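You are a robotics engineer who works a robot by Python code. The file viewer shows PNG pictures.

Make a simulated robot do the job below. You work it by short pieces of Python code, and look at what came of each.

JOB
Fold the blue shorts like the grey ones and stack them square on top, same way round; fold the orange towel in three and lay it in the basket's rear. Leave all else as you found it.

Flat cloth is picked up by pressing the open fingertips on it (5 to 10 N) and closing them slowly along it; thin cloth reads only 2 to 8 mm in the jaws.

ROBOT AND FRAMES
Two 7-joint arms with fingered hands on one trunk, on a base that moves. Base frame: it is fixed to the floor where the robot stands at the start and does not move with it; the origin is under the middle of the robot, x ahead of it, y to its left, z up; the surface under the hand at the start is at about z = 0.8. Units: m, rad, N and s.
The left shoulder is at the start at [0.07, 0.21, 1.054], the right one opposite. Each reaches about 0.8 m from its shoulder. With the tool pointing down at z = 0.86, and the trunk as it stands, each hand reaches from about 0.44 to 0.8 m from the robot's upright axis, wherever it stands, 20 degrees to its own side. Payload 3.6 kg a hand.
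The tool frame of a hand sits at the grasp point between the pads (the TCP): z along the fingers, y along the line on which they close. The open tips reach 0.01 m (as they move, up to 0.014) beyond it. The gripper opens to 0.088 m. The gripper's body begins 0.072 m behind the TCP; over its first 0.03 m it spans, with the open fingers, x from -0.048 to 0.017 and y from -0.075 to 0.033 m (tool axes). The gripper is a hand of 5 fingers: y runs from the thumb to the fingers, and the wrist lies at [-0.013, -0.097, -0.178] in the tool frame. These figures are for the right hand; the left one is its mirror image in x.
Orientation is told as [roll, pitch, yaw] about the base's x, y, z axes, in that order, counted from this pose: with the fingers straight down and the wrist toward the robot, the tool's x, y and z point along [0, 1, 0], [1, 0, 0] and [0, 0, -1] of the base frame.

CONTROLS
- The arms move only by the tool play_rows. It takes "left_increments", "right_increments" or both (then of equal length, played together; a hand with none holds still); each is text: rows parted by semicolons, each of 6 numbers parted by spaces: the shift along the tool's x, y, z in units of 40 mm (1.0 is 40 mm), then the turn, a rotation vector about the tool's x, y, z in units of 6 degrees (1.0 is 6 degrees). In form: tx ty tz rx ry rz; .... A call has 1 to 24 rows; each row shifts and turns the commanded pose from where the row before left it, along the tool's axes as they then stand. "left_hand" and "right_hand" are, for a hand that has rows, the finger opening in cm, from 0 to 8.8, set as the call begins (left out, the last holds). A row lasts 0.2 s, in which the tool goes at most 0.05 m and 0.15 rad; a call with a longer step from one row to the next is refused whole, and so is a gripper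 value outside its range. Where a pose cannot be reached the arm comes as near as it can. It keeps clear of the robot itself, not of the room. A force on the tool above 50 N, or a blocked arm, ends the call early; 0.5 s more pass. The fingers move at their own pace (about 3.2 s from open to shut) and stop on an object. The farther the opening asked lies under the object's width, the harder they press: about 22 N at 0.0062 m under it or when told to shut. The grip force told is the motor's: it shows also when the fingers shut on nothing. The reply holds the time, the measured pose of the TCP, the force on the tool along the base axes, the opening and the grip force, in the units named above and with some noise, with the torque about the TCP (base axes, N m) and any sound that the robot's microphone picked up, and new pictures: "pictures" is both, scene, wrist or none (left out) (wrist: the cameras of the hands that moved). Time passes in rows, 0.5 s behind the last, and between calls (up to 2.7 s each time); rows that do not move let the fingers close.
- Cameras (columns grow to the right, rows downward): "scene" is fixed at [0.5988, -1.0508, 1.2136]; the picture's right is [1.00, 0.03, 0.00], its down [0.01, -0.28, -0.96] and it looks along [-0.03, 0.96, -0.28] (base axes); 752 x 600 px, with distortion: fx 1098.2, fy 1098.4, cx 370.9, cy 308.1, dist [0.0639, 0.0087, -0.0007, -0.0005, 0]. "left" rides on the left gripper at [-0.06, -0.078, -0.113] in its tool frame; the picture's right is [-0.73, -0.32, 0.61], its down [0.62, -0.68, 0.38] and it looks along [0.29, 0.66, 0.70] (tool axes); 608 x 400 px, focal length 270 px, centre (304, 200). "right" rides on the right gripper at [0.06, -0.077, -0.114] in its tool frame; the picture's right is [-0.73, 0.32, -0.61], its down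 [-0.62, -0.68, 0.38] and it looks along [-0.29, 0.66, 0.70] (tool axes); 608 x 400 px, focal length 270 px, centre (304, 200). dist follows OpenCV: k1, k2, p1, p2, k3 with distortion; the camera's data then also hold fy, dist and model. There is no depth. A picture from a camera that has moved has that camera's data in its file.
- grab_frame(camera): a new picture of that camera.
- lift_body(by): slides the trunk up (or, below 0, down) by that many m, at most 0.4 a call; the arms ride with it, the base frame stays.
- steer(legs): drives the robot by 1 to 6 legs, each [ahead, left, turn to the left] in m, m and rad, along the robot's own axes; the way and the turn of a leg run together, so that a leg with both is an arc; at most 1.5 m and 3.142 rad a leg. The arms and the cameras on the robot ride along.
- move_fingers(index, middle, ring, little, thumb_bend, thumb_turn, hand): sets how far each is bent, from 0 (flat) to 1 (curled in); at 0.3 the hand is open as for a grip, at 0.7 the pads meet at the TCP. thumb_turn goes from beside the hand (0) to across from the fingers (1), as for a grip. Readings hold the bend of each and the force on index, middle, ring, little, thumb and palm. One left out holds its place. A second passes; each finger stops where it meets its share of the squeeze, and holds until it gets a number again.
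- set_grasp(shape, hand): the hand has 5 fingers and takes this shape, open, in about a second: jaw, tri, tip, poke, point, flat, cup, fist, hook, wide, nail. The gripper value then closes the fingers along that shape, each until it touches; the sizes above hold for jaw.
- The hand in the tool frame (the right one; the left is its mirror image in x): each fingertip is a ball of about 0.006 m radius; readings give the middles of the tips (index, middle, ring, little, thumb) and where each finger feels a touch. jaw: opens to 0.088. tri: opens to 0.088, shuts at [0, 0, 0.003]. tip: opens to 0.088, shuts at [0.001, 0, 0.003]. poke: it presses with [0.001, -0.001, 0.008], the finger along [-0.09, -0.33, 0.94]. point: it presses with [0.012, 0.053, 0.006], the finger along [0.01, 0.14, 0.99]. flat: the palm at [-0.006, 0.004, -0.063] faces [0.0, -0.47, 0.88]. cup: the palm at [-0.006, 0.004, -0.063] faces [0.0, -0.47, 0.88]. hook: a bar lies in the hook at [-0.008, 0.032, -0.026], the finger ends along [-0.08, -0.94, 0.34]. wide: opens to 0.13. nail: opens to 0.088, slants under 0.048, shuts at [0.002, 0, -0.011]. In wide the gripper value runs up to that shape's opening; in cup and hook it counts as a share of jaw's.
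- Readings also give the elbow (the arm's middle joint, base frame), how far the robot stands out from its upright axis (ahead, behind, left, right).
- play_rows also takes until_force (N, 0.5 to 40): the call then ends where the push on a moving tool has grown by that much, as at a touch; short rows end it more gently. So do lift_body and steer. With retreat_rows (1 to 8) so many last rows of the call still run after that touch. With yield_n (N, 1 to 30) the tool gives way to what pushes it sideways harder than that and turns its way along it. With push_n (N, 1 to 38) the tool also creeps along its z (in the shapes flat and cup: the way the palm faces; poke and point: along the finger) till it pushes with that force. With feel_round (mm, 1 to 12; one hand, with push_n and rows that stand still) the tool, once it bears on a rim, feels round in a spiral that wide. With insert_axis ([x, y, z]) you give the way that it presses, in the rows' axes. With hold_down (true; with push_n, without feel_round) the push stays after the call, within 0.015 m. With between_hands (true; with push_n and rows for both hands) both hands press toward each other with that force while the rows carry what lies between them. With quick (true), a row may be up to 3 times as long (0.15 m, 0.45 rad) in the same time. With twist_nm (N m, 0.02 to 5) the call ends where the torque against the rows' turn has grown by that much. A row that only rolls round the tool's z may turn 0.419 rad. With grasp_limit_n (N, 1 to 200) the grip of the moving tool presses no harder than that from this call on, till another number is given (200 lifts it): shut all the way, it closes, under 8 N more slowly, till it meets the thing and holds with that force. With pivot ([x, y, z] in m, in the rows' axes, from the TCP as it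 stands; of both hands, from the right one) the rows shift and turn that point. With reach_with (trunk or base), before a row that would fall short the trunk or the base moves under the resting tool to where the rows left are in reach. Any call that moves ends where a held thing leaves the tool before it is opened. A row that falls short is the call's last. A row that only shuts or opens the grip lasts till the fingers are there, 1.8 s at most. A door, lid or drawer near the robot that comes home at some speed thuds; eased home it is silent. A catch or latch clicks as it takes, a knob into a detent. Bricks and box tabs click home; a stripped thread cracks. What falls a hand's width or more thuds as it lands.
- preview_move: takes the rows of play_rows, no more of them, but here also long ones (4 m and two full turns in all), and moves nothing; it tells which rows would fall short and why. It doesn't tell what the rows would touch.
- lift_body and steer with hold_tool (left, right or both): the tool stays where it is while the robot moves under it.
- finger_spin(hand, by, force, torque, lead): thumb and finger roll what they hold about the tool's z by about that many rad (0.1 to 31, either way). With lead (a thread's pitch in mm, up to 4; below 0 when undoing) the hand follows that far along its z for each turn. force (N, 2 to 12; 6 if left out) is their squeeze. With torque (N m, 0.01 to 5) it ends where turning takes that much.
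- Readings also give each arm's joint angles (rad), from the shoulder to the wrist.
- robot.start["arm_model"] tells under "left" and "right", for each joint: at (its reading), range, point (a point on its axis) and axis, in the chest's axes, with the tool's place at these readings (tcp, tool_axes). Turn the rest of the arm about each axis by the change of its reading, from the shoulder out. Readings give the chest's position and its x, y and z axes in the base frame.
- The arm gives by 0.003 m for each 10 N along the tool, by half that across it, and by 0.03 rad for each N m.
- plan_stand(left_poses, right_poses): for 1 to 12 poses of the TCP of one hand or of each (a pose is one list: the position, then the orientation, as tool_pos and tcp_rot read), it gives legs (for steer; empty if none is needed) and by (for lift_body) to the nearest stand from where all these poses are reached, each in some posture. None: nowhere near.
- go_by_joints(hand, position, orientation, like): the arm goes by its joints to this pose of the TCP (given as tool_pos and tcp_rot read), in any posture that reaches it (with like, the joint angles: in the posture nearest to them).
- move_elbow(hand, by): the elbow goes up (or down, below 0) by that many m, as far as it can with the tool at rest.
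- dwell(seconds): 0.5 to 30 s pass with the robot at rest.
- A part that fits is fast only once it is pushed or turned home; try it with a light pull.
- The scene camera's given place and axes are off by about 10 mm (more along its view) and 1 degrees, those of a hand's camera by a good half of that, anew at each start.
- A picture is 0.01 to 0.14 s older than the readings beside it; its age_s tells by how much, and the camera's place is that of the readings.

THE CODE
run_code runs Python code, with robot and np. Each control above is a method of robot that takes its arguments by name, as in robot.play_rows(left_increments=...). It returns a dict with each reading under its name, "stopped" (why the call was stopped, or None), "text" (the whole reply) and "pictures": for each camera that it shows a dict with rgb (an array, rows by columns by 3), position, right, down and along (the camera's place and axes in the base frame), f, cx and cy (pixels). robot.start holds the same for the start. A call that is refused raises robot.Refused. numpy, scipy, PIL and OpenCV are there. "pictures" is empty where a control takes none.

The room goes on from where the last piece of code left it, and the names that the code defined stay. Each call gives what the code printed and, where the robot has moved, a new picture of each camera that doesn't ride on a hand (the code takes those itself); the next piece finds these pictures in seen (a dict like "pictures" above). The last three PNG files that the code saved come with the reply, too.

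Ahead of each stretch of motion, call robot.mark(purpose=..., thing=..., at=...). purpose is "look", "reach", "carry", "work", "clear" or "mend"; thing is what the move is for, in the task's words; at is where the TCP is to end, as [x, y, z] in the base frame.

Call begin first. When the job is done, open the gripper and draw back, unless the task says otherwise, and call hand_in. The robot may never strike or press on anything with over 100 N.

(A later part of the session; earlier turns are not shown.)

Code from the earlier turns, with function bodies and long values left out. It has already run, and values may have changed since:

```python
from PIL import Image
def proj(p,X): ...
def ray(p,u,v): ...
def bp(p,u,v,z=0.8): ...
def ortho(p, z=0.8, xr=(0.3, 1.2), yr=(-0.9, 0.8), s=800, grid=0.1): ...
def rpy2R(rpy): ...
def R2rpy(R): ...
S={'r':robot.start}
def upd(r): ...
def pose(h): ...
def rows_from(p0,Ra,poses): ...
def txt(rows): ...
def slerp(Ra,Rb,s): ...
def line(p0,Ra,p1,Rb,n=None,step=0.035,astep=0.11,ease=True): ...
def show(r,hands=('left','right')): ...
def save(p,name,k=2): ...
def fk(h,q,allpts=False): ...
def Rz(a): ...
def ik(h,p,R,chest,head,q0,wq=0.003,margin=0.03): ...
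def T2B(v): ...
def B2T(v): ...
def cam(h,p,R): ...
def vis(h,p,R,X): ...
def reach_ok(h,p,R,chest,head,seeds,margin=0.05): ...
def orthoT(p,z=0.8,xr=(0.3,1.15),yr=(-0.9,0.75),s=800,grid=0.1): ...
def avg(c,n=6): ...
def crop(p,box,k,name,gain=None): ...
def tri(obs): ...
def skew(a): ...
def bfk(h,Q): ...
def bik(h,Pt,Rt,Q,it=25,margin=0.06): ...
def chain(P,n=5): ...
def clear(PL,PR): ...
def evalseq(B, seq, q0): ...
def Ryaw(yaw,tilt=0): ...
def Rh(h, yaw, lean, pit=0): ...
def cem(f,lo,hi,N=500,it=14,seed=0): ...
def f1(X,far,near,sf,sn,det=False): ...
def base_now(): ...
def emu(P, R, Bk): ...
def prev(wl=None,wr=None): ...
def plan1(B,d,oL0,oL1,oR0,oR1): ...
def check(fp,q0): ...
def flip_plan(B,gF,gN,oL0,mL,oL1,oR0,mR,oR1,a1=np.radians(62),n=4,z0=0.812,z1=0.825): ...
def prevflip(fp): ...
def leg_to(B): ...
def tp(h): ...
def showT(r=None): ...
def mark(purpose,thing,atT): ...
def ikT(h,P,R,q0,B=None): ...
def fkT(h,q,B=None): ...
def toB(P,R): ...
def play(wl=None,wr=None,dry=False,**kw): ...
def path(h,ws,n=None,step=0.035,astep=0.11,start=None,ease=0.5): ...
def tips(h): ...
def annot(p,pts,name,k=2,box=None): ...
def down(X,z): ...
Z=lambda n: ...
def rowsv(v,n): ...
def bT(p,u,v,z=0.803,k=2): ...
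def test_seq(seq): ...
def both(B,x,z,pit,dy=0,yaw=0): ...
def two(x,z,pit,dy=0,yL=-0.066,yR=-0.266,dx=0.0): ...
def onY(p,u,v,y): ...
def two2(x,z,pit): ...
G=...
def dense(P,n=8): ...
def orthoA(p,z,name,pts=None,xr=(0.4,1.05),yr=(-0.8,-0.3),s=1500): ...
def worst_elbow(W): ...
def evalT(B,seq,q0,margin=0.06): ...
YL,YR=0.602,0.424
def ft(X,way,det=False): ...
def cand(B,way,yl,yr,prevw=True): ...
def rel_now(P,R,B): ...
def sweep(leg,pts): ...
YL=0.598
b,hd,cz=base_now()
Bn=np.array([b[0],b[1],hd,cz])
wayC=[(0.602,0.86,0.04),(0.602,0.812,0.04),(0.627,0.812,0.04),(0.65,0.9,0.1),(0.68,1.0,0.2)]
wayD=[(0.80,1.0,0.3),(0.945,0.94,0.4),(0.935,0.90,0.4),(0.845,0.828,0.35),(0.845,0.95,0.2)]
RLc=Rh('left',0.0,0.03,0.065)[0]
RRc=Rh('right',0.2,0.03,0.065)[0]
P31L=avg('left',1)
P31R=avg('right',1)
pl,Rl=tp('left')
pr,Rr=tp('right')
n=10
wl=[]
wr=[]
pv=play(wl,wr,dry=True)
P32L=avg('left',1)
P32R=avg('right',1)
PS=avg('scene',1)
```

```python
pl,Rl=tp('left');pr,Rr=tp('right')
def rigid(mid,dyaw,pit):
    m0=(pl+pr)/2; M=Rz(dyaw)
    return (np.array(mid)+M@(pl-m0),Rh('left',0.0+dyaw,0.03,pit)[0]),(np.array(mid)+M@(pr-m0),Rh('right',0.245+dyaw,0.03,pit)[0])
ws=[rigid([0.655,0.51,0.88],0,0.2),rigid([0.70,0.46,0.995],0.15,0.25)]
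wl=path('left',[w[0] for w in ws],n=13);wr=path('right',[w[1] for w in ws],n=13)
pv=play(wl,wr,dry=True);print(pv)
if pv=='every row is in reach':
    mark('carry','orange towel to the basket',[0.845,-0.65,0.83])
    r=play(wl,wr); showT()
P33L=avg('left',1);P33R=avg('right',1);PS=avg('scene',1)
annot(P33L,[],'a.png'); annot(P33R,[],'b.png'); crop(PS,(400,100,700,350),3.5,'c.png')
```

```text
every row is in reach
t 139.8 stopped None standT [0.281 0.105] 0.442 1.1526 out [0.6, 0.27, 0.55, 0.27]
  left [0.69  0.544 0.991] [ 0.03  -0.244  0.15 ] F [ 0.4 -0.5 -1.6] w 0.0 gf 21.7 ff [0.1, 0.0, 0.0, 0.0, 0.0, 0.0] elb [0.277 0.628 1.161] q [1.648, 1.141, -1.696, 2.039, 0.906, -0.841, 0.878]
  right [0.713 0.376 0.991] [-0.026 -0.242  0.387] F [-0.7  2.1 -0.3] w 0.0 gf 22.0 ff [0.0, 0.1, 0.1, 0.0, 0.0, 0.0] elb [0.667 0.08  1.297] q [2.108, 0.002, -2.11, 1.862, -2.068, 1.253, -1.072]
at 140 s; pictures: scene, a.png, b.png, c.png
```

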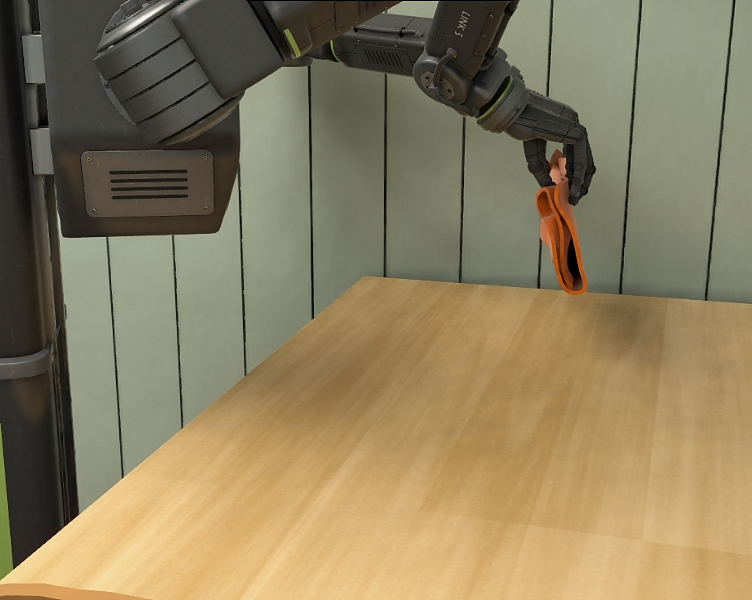

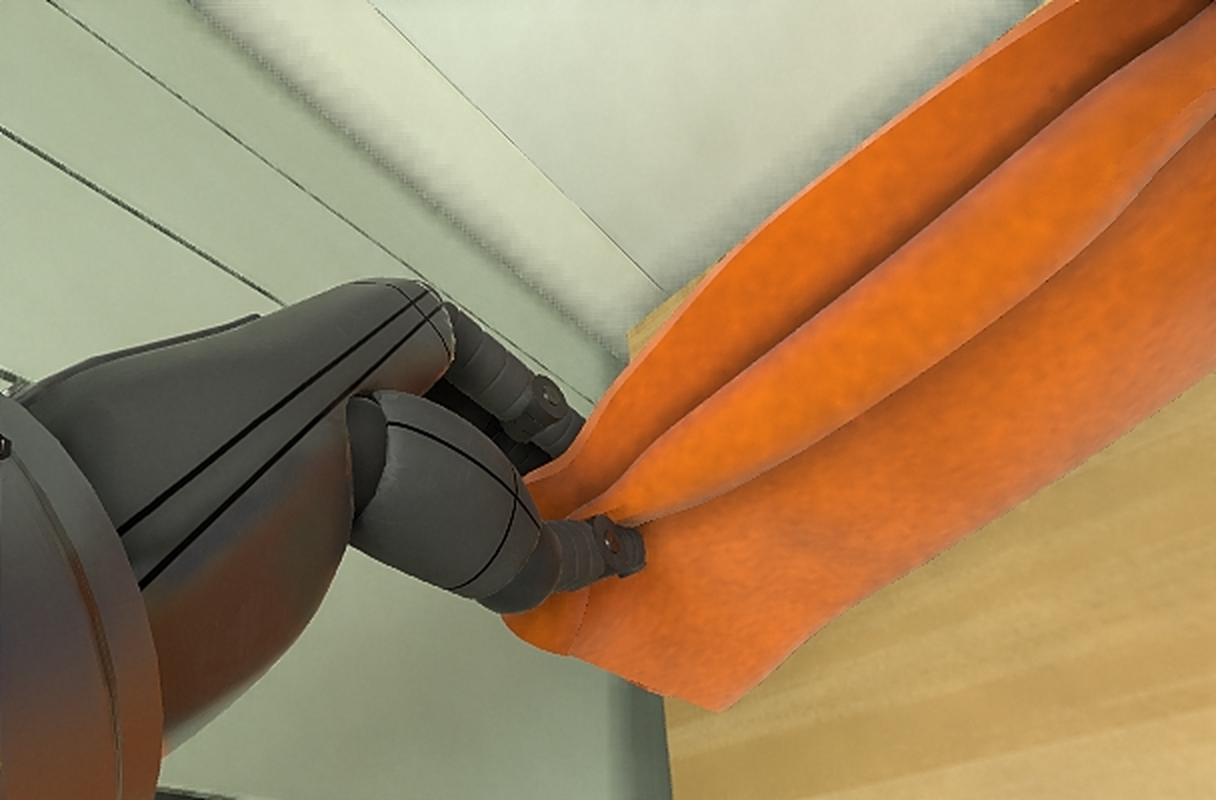

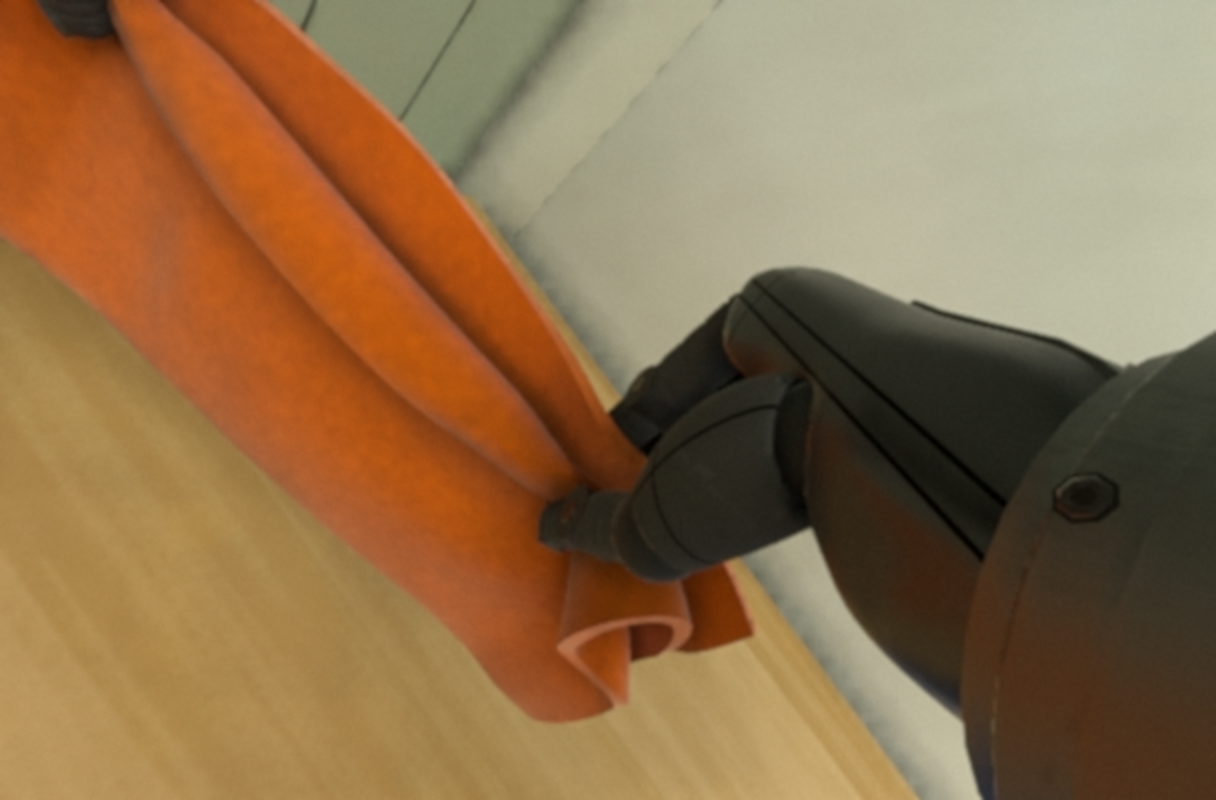

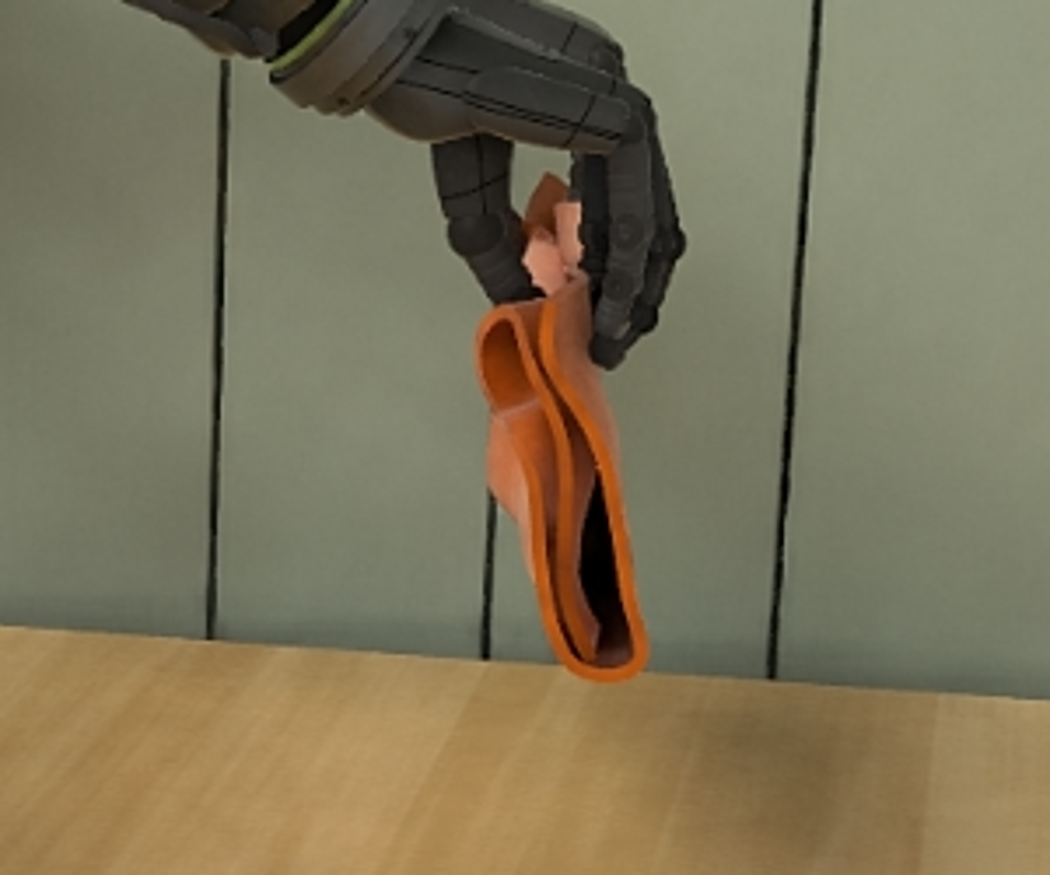

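```python
print('bottom',onY(PS,572.9,294.9,0.335))
BD=[0.23,-0.385,-0.1,cz]
sw=sweep(leg_to(BD),[tp('left')[0],tp('right')[0],B2T(S['r']['left_elbow']),B2T(S['r']['right_elbow'])]); print(sw[::2])
r=upd(robot.steer(legs=[leg_to(BD)])); showT()
P34L=avg('left',1);P34R=avg('right',1)
annot(P34L,[],'a.png'); annot(P34R,[(dense(G),'red')],'b.png')
```

```text
bottom [0.725 0.335 0.883]
[[ 0.281  0.105  0.69   0.544  0.713  0.376  0.277  0.628  0.667  0.08 ]
 [ 0.292  0.006  0.746  0.398  0.751  0.229  0.345  0.527  0.673 -0.061]
 [ 0.293 -0.094  0.787  0.247  0.773  0.079  0.402  0.418  0.664 -0.201]
 [ 0.282 -0.193  0.81   0.093  0.778 -0.073  0.446  0.305  0.64  -0.34 ]
 [ 0.261 -0.29   0.817 -0.064  0.767 -0.225  0.478  0.186  0.601 -0.475]
 [ 0.23  -0.385  0.807 -0.22   0.74  -0.375  0.497  0.066  0.547 -0.605]]
t 144.6 stopped None standT [ 0.229 -0.381] -0.101 1.1526 out [0.6, 0.27, 0.55, 0.27]
  left [ 0.806 -0.217  0.99 ] [ 0.03  -0.244 -0.391] F [-0.  -1.  -0.9] w 0.0 gf 22.3 ff [0.0, 0.0, 0.0, 0.0, 0.0, 0.1] elb [0.496 0.069 1.161] q [1.644, 1.14, -1.696, 2.039, 0.902, -0.841, 0.881]
  right [ 0.738 -0.371  0.99 ] [-0.028 -0.243 -0.155] F [ 1.   1.8 -0.4] w 0.0 gf 22.2 ff [0.0, 0.1, 0.0, 0.1, 0.1, 0.0] elb [ 0.546 -0.602  1.297] q [2.107, 0.0, -2.11, 1.861, -2.068, 1.255, -1.073]
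at 145 s; pictures: scene, a.png, b.png
```

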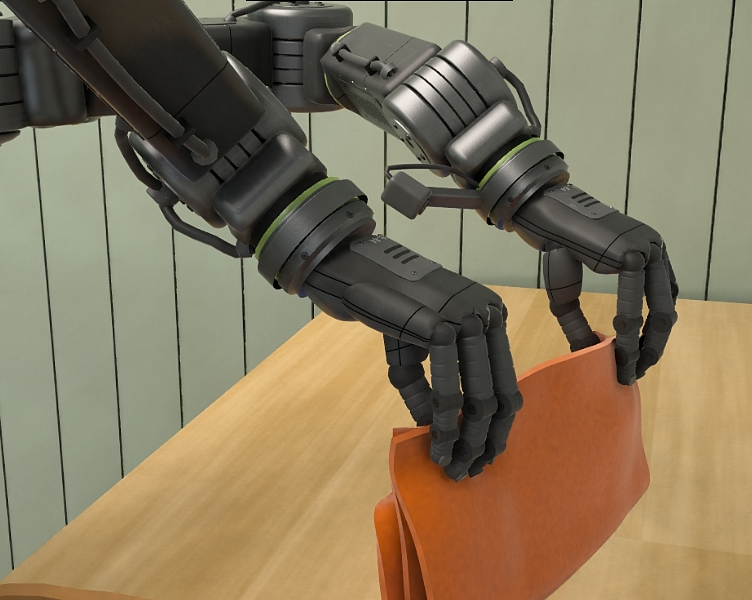

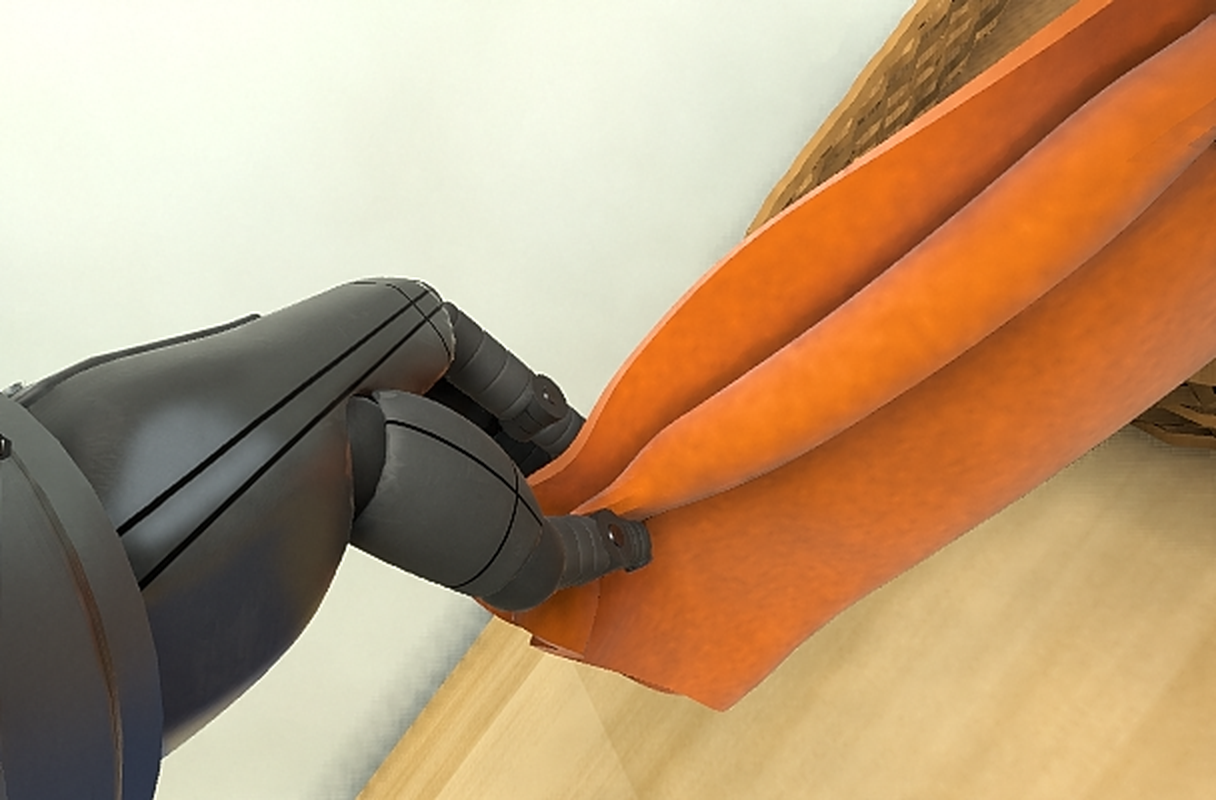

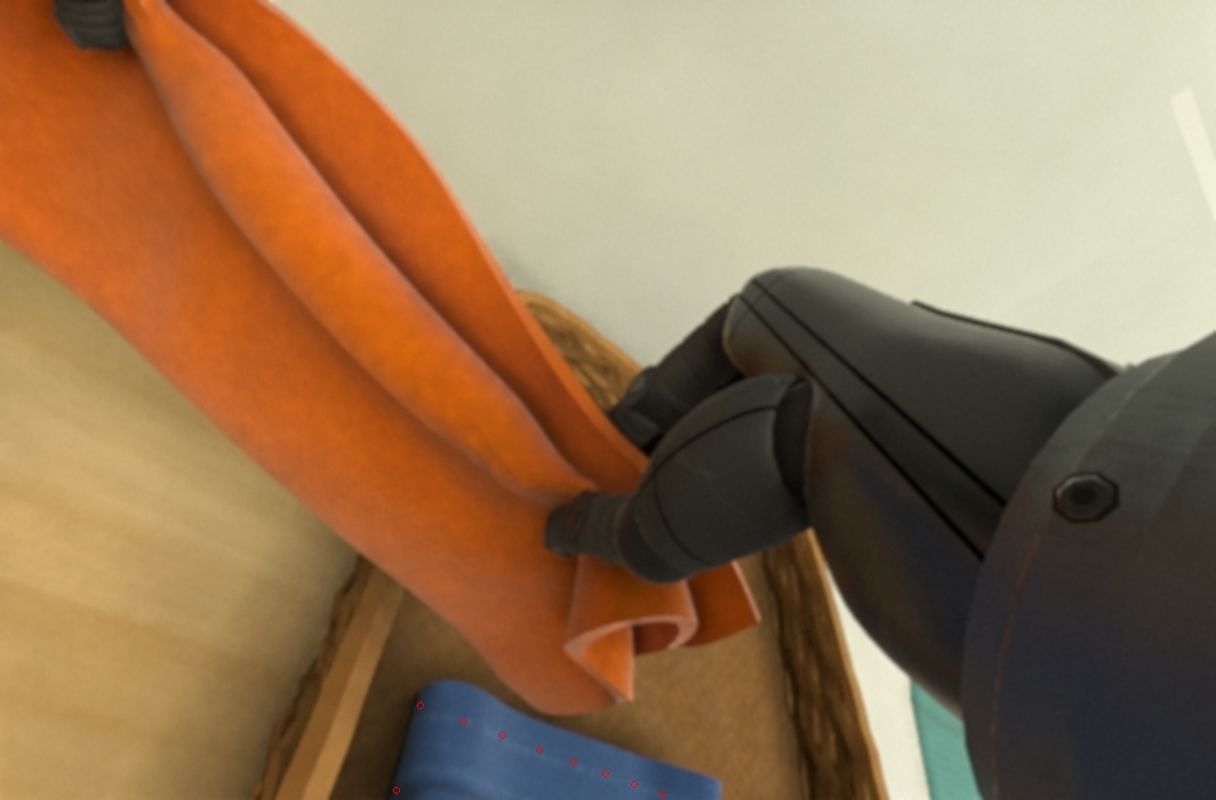

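```python
ws=[rigid([0.86,-0.47,0.995],-0.15,0.3),rigid([0.94,-0.562,0.965],0,0.35),rigid([0.945,-0.565,0.925],0,0.35)]
wl=path('left',[w[0] for w in ws],n=16);wr=path('right',[w[1] for w in ws],n=16)
ws2=[rigid([0.895,-0.565,0.872],0,0.33),rigid([0.846,-0.565,0.833],0,0.3)]
wl2=path('left',[w[0] for w in ws2],n=8,start=wl[-1]);wr2=path('right',[w[1] for w in ws2],n=8,start=wr[-1])
pv=play(wl+wl2,wr+wr2,dry=True);print(pv)
if pv=='every row is in reach':
    mark('carry','orange towel into the basket\'s rear',[0.845,-0.649,0.833])
    r=play(wl+wl2,wr+wr2); showT()
P35L=avg('left',1);P35R=avg('right',1)
annot(P35L,[],'a.png'); annot(P35R,[],'b.png')
```

```text
every row is in reach
t 150.9 stopped None standT [ 0.229 -0.385] -0.101 1.1533 out [0.68, 0.27, 0.28, 0.49]
  left [ 0.848 -0.482  0.834] [ 0.028 -0.305 -0.004] F [ 0.8 -0.7 -0.9] w 0.0 gf 21.9 ff [0.1, 0.0, 0.0, 0.0, 0.0, 0.0] elb [ 0.609 -0.207  1.063] q [1.29, 0.105, -1.758, 1.293, 0.349, -1.25, 1.66]
  right [ 0.844 -0.649  0.832] [-0.028 -0.3    0.241] F [ 1.5 -0.2  0.8] w 0.0 gf 21.7 ff [0.0, 0.1, 0.1, 0.0, 0.1, 0.1] elb [ 0.471 -0.827  1.09 ] q [1.312, 0.829, -1.766, 1.525, -2.662, 0.443, -2.04]
at 151 s; pictures: scene, a.png, b.png
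```

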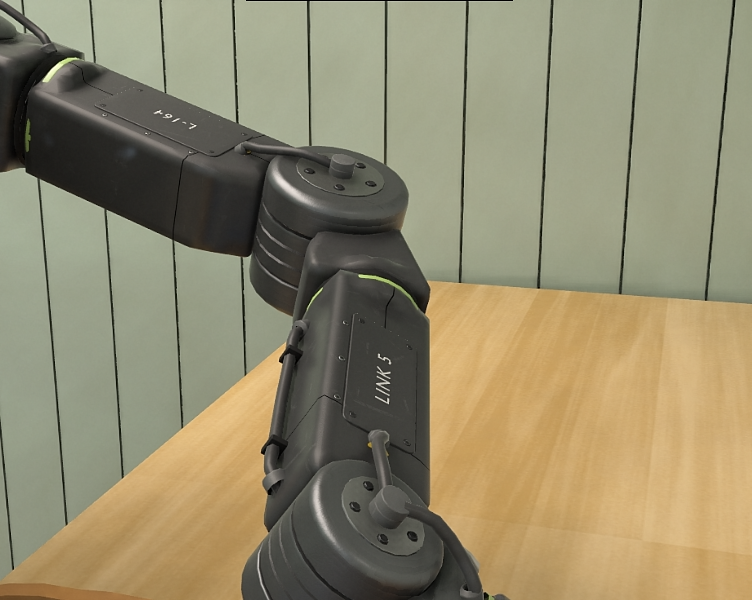

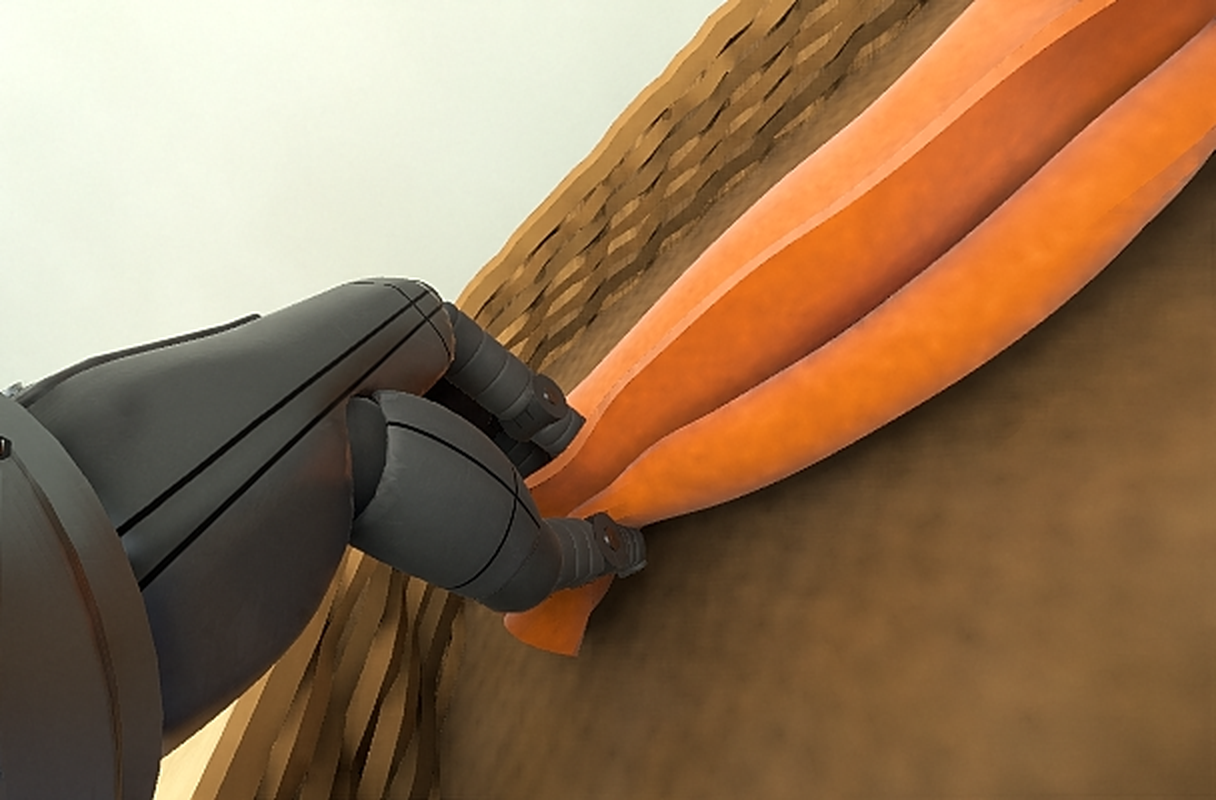

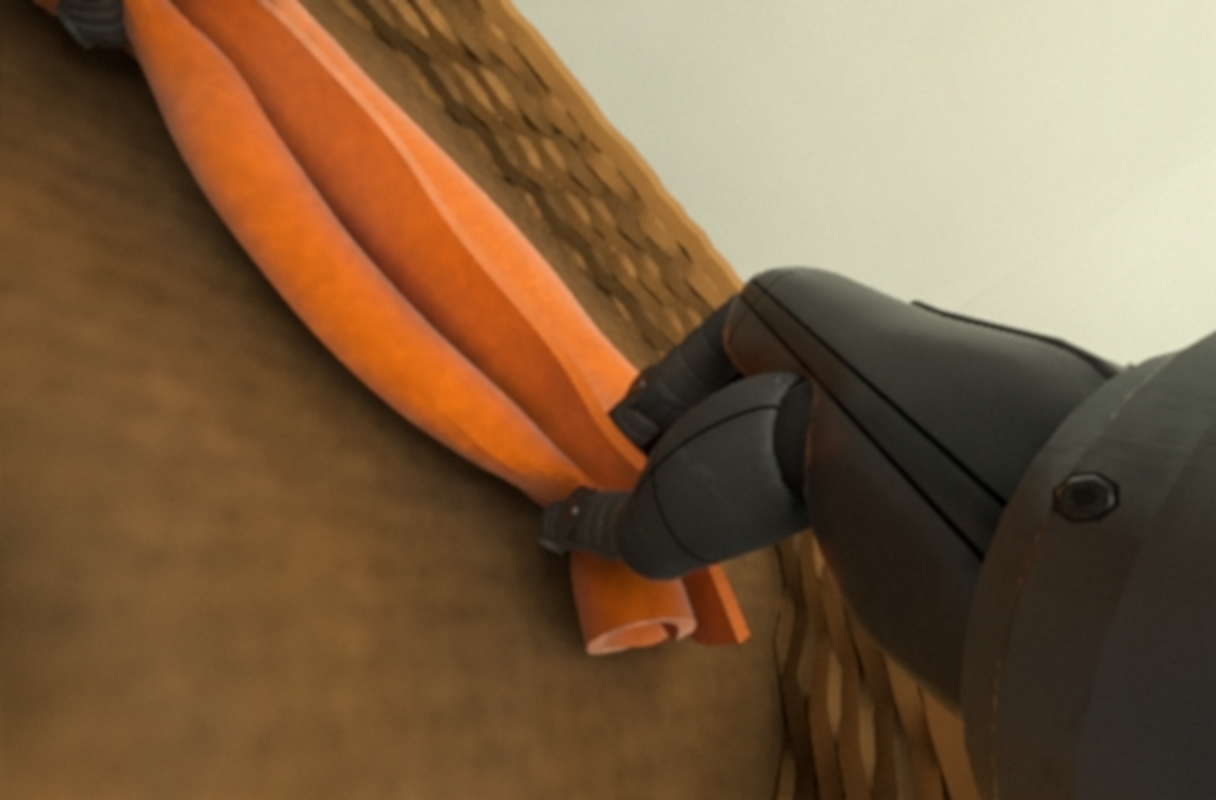

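```python
mark('clear','orange towel',[0.68,-0.66,1.04])
a,c=rigid([0.845,-0.565,0.84],0,0.28)
wl=path('left',[a],n=8,ease=0);wr=path('right',[c],n=8,ease=0)
a,c=rigid([0.842,-0.565,0.90],0,0.2)
wl+=path('left',[a,([0.79,-0.46,0.99],Rh('left',-0.1,0.03,0.1)[0]),([0.70,-0.44,1.04],Rh('left',-0.25,0.03,0.1)[0])],n=14,start=wl[-1])
wr+=path('right',[c,([0.79,-0.65,0.99],Rh('right',0.2,0.03,0.1)[0]),([0.69,-0.66,1.04],Rh('right',0.2,0.03,0.1)[0])],n=14,start=wr[-1])
pv=play(wl,wr,dry=True);print(pv)
if pv=='every row is in reach':
    r=play(wl,wr,left_hand=8.0,right_hand=8.0); showT()
P36L=avg('left',1);P36R=avg('right',2)
annot(P36L,[],'a.png'); annot(P36R,[],'b.png')
a=orthoA(P36L,0.825,None,None);b_=orthoA(P36R,0.825,None,None)
im=Image.new('RGB',(a.width*2,a.height));im.paste(a,(0,0));im.paste(b_,(a.width,0));im.save('c.png')
```

```text
every row is in reach
t 155.9 stopped None standT [ 0.228 -0.384] -0.101 1.1529 out [0.55, 0.27, 0.35, 0.56]
  left [ 0.701 -0.441  1.04 ] [ 0.031 -0.099 -0.246] F [ 0.6  0.2 -0.5] w 0.0775 gf 0.1 ff [0.1, 0.0, 0.0, 0.0, 0.0, 0.1] elb [ 0.578 -0.129  1.307] q [2.152, 0.342, -1.963, 2.061, 1.189, -1.189, 1.689]
  right [ 0.69  -0.661  1.04 ] [-0.033 -0.101  0.202] F [-0.3  0.7 -0.7] w 0.0799 gf 0.1 ff [0.0, 0.0, 0.0, 0.1, 0.0, 0.0] elb [ 0.364 -0.889  1.203] q [2.042, 1.227, -1.904, 2.21, -1.916, 1.019, -2.344]
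at 156 s; pictures: scene, a.png, b.png, c.png
```

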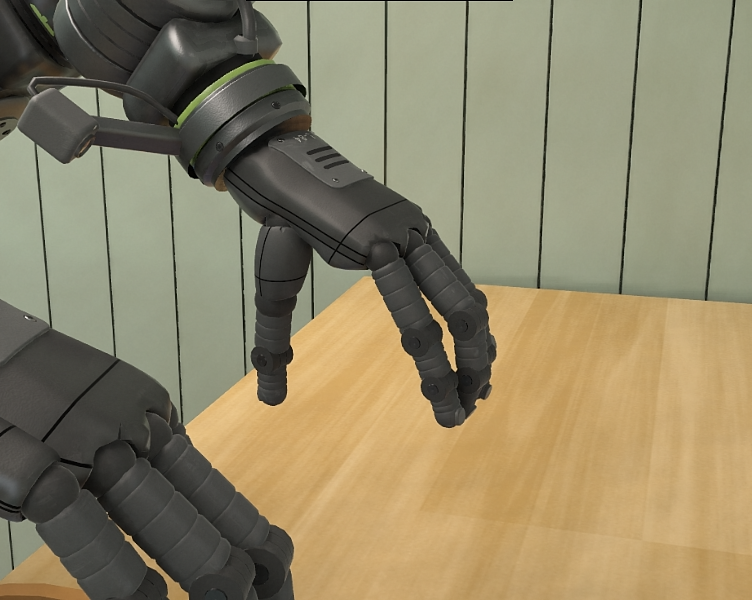

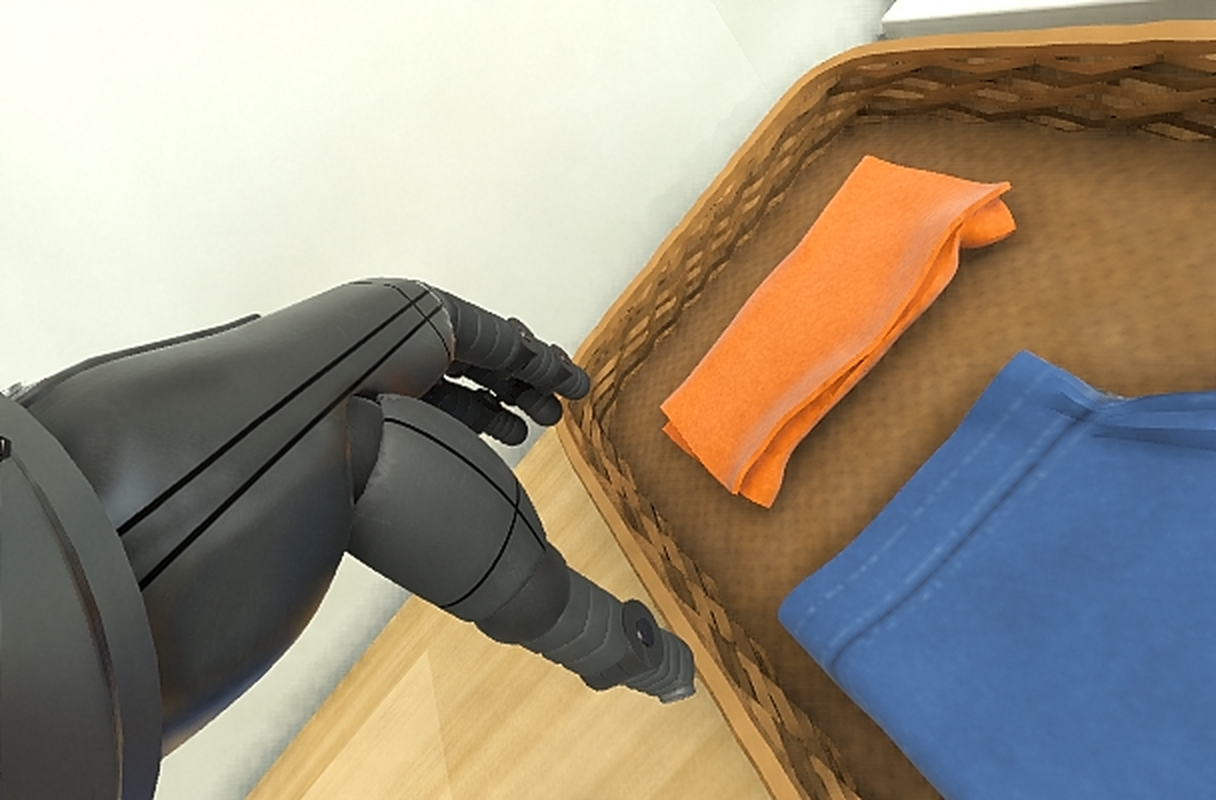

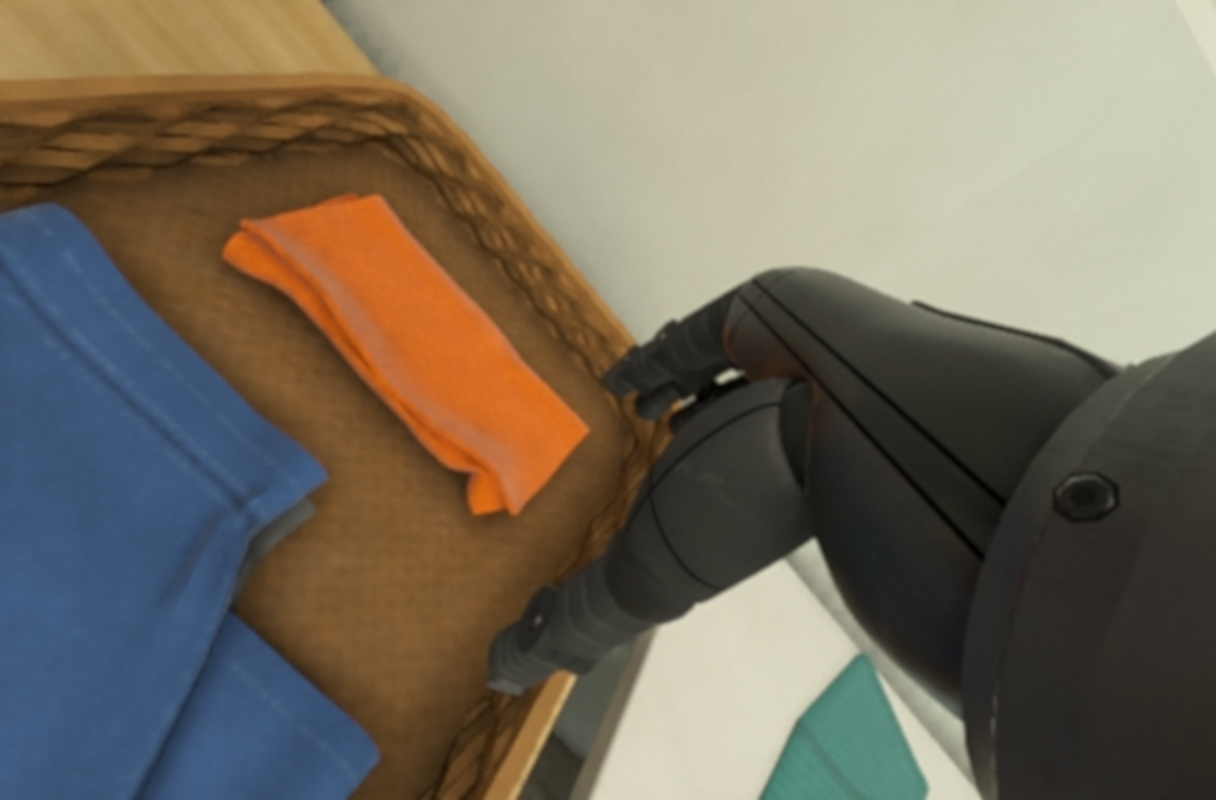

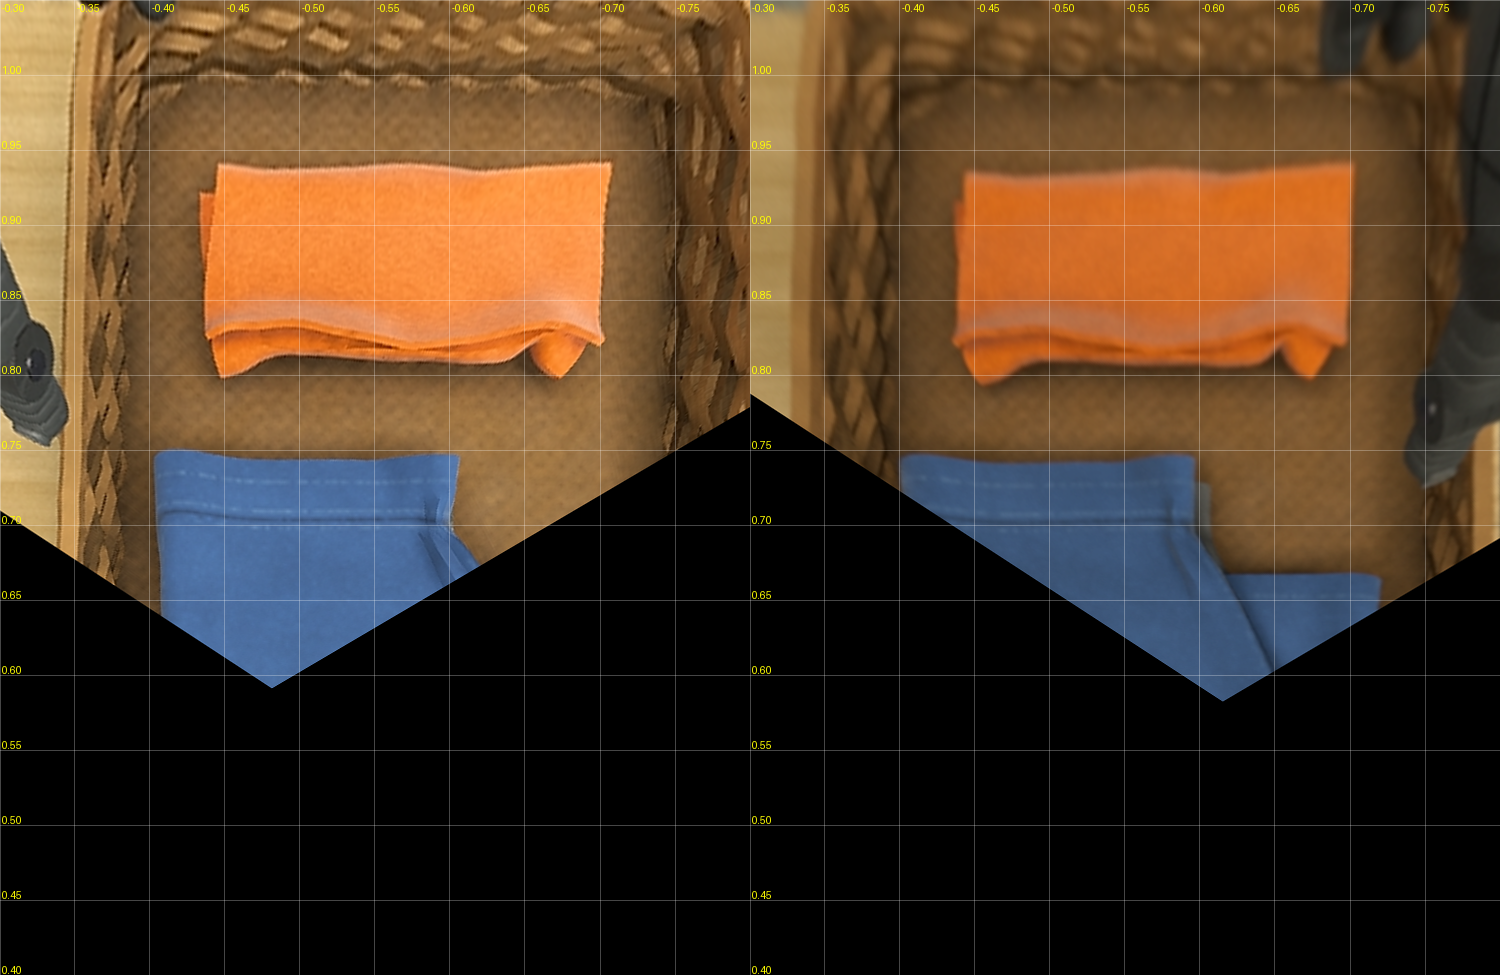

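```python
P36L=avg('left',5);P36R=avg('right',5)
crop(P36L,(315,65,525,265),5,'a.png'); crop(P36R,(100,85,310,270),5,'b.png')
for n,l,r_ in [('far L',(662,407),(381,196)),('far R',(868,156),(588,431)),('flap L',(737,493),(243,221)),('flap R',(1011,184),(514,514)),('fold L',(770,507),(223,252)),('fold R',(1014,229),(474,514)),('dent R',(962,246),(470,474))]:
    X,e=tri([(P36L,l[0]/2,l[1]/2),(P36R,r_[0]/2,r_[1]/2)]);print(n,B2T(X),e)
```

```text
far L [ 0.935 -0.447  0.826] [array([0.2, 0.2]), array([ 0.3, -0.2])]
far R [ 0.928 -0.7    0.834] [array([-0. , -0.1]), array([-0.,  0.])]
flap L [ 0.818 -0.44   0.832] [array([0.3, 0.3]), array([ 0.4, -0.2])]
flap R [ 0.813 -0.694  0.836] [array([-0.2, -0.2]), array([-0.2,  0.2])]
fold L [ 0.803 -0.447  0.815] [array([0.2, 0.1]), array([ 0.2, -0.1])]
fold R [ 0.801 -0.676  0.819] [array([-0. , -0.1]), array([-0.,  0.])]
dent R [ 0.818 -0.654  0.824] [array([0.1, 0. ]), array([ 0.1, -0. ])]
at 156 s; pictures: a.png, b.png
```

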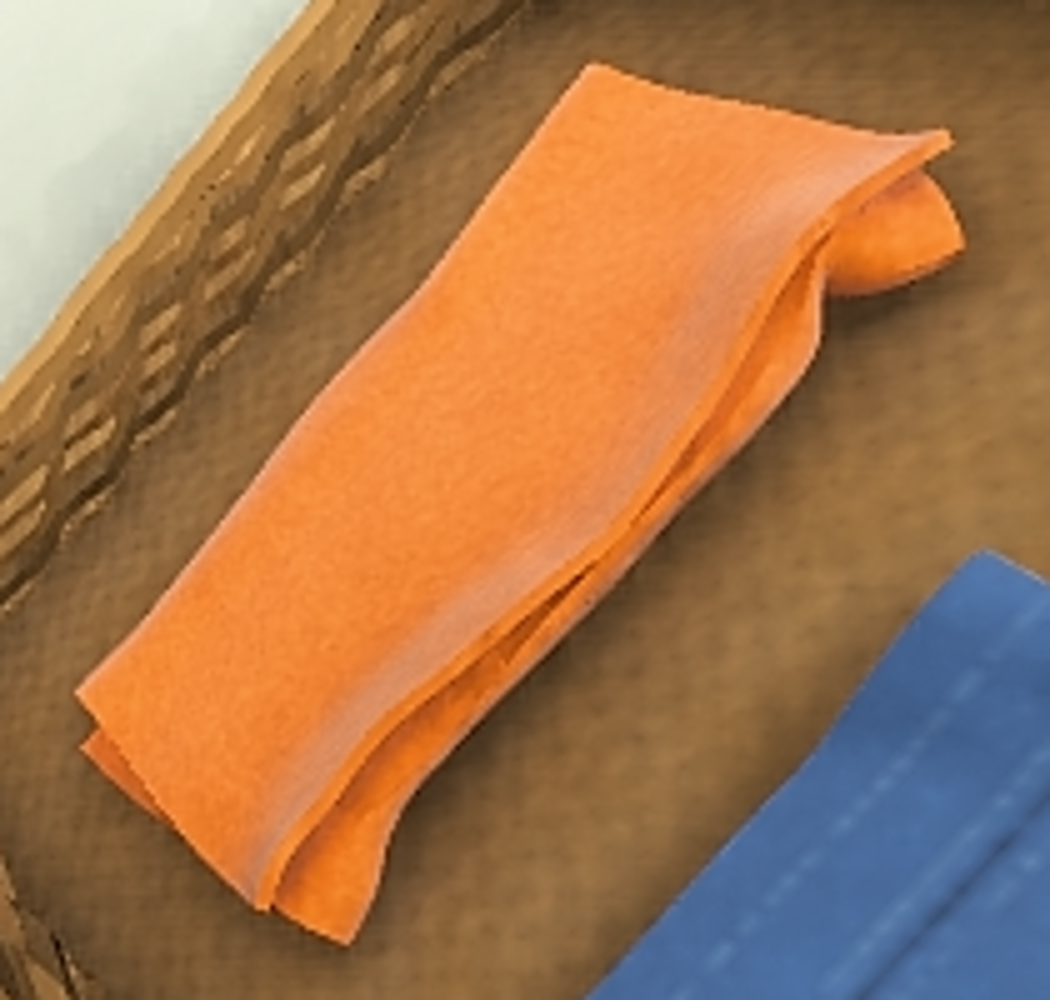

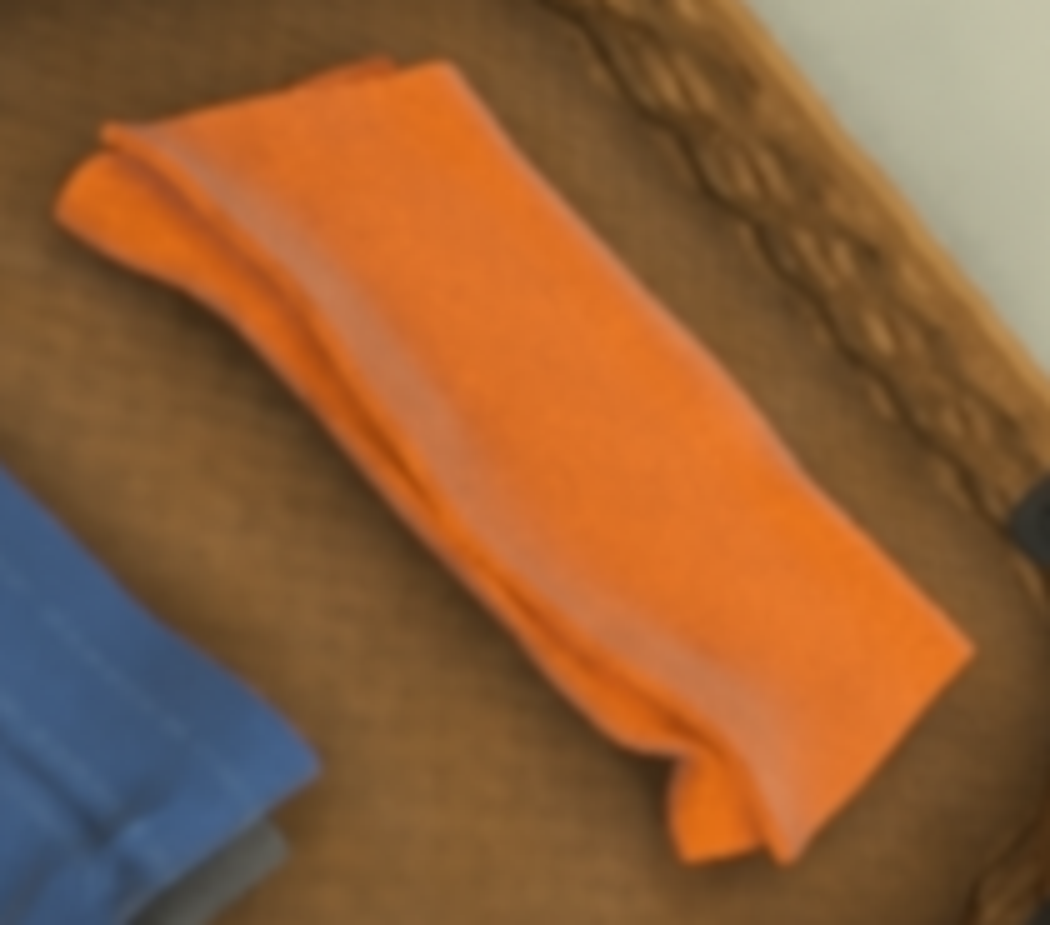

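```python
for tl,tr in [([0.60,-0.36,1.02],[0.56,-0.66,1.02]),([0.62,-0.38,1.02],[0.58,-0.66,1.02])]:
    wl=path('left',[(tl,Rh('left',-0.55,0.03,0.05)[0])],n=7);wr=path('right',[(tr,Rh('right',0.25,0.03,0.05)[0])],n=7)
    pv=play(wl,wr,dry=True);print(pv)
    if pv=='every row is in reach':
        mark('clear','basket',tr)
        r=play(wl,wr,left_hand=8.8,right_hand=8.8); showT(); break
P37L=avg('left',4);P37R=avg('right',4)
annot(P37L,[],'a.png'); annot(P37R,[],'b.png')
```

```text
left hand would fall short: row 7 (row 7: joint 4 at its end (1 is at the shoulder); short by 0.008 m and 0.017 rad; the last pose is in reach with the trunk moved by -0.05 m; with reach_with the robot looks for a place from which the rows are in reach)
right hand would fall short: row 5, 6, 7 (row 5: joint 4 at its end (1 is at the shoulder); short by 0.005 m and 0.0 rad; the last pose is in reach with the trunk moved by -0.1 m; with reach_with the robot looks for a place from which the rows are in reach)
right hand would fall short: row 6, 7 (row 6: joint 4 at its end (1 is at the shoulder); short by 0.003 m and 0.0 rad; the last pose is in reach with the trunk moved by -0.05 m; with reach_with the robot looks for a place from which the rows are in reach)
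at 156 s; pictures: scene, a.png, b.png
```

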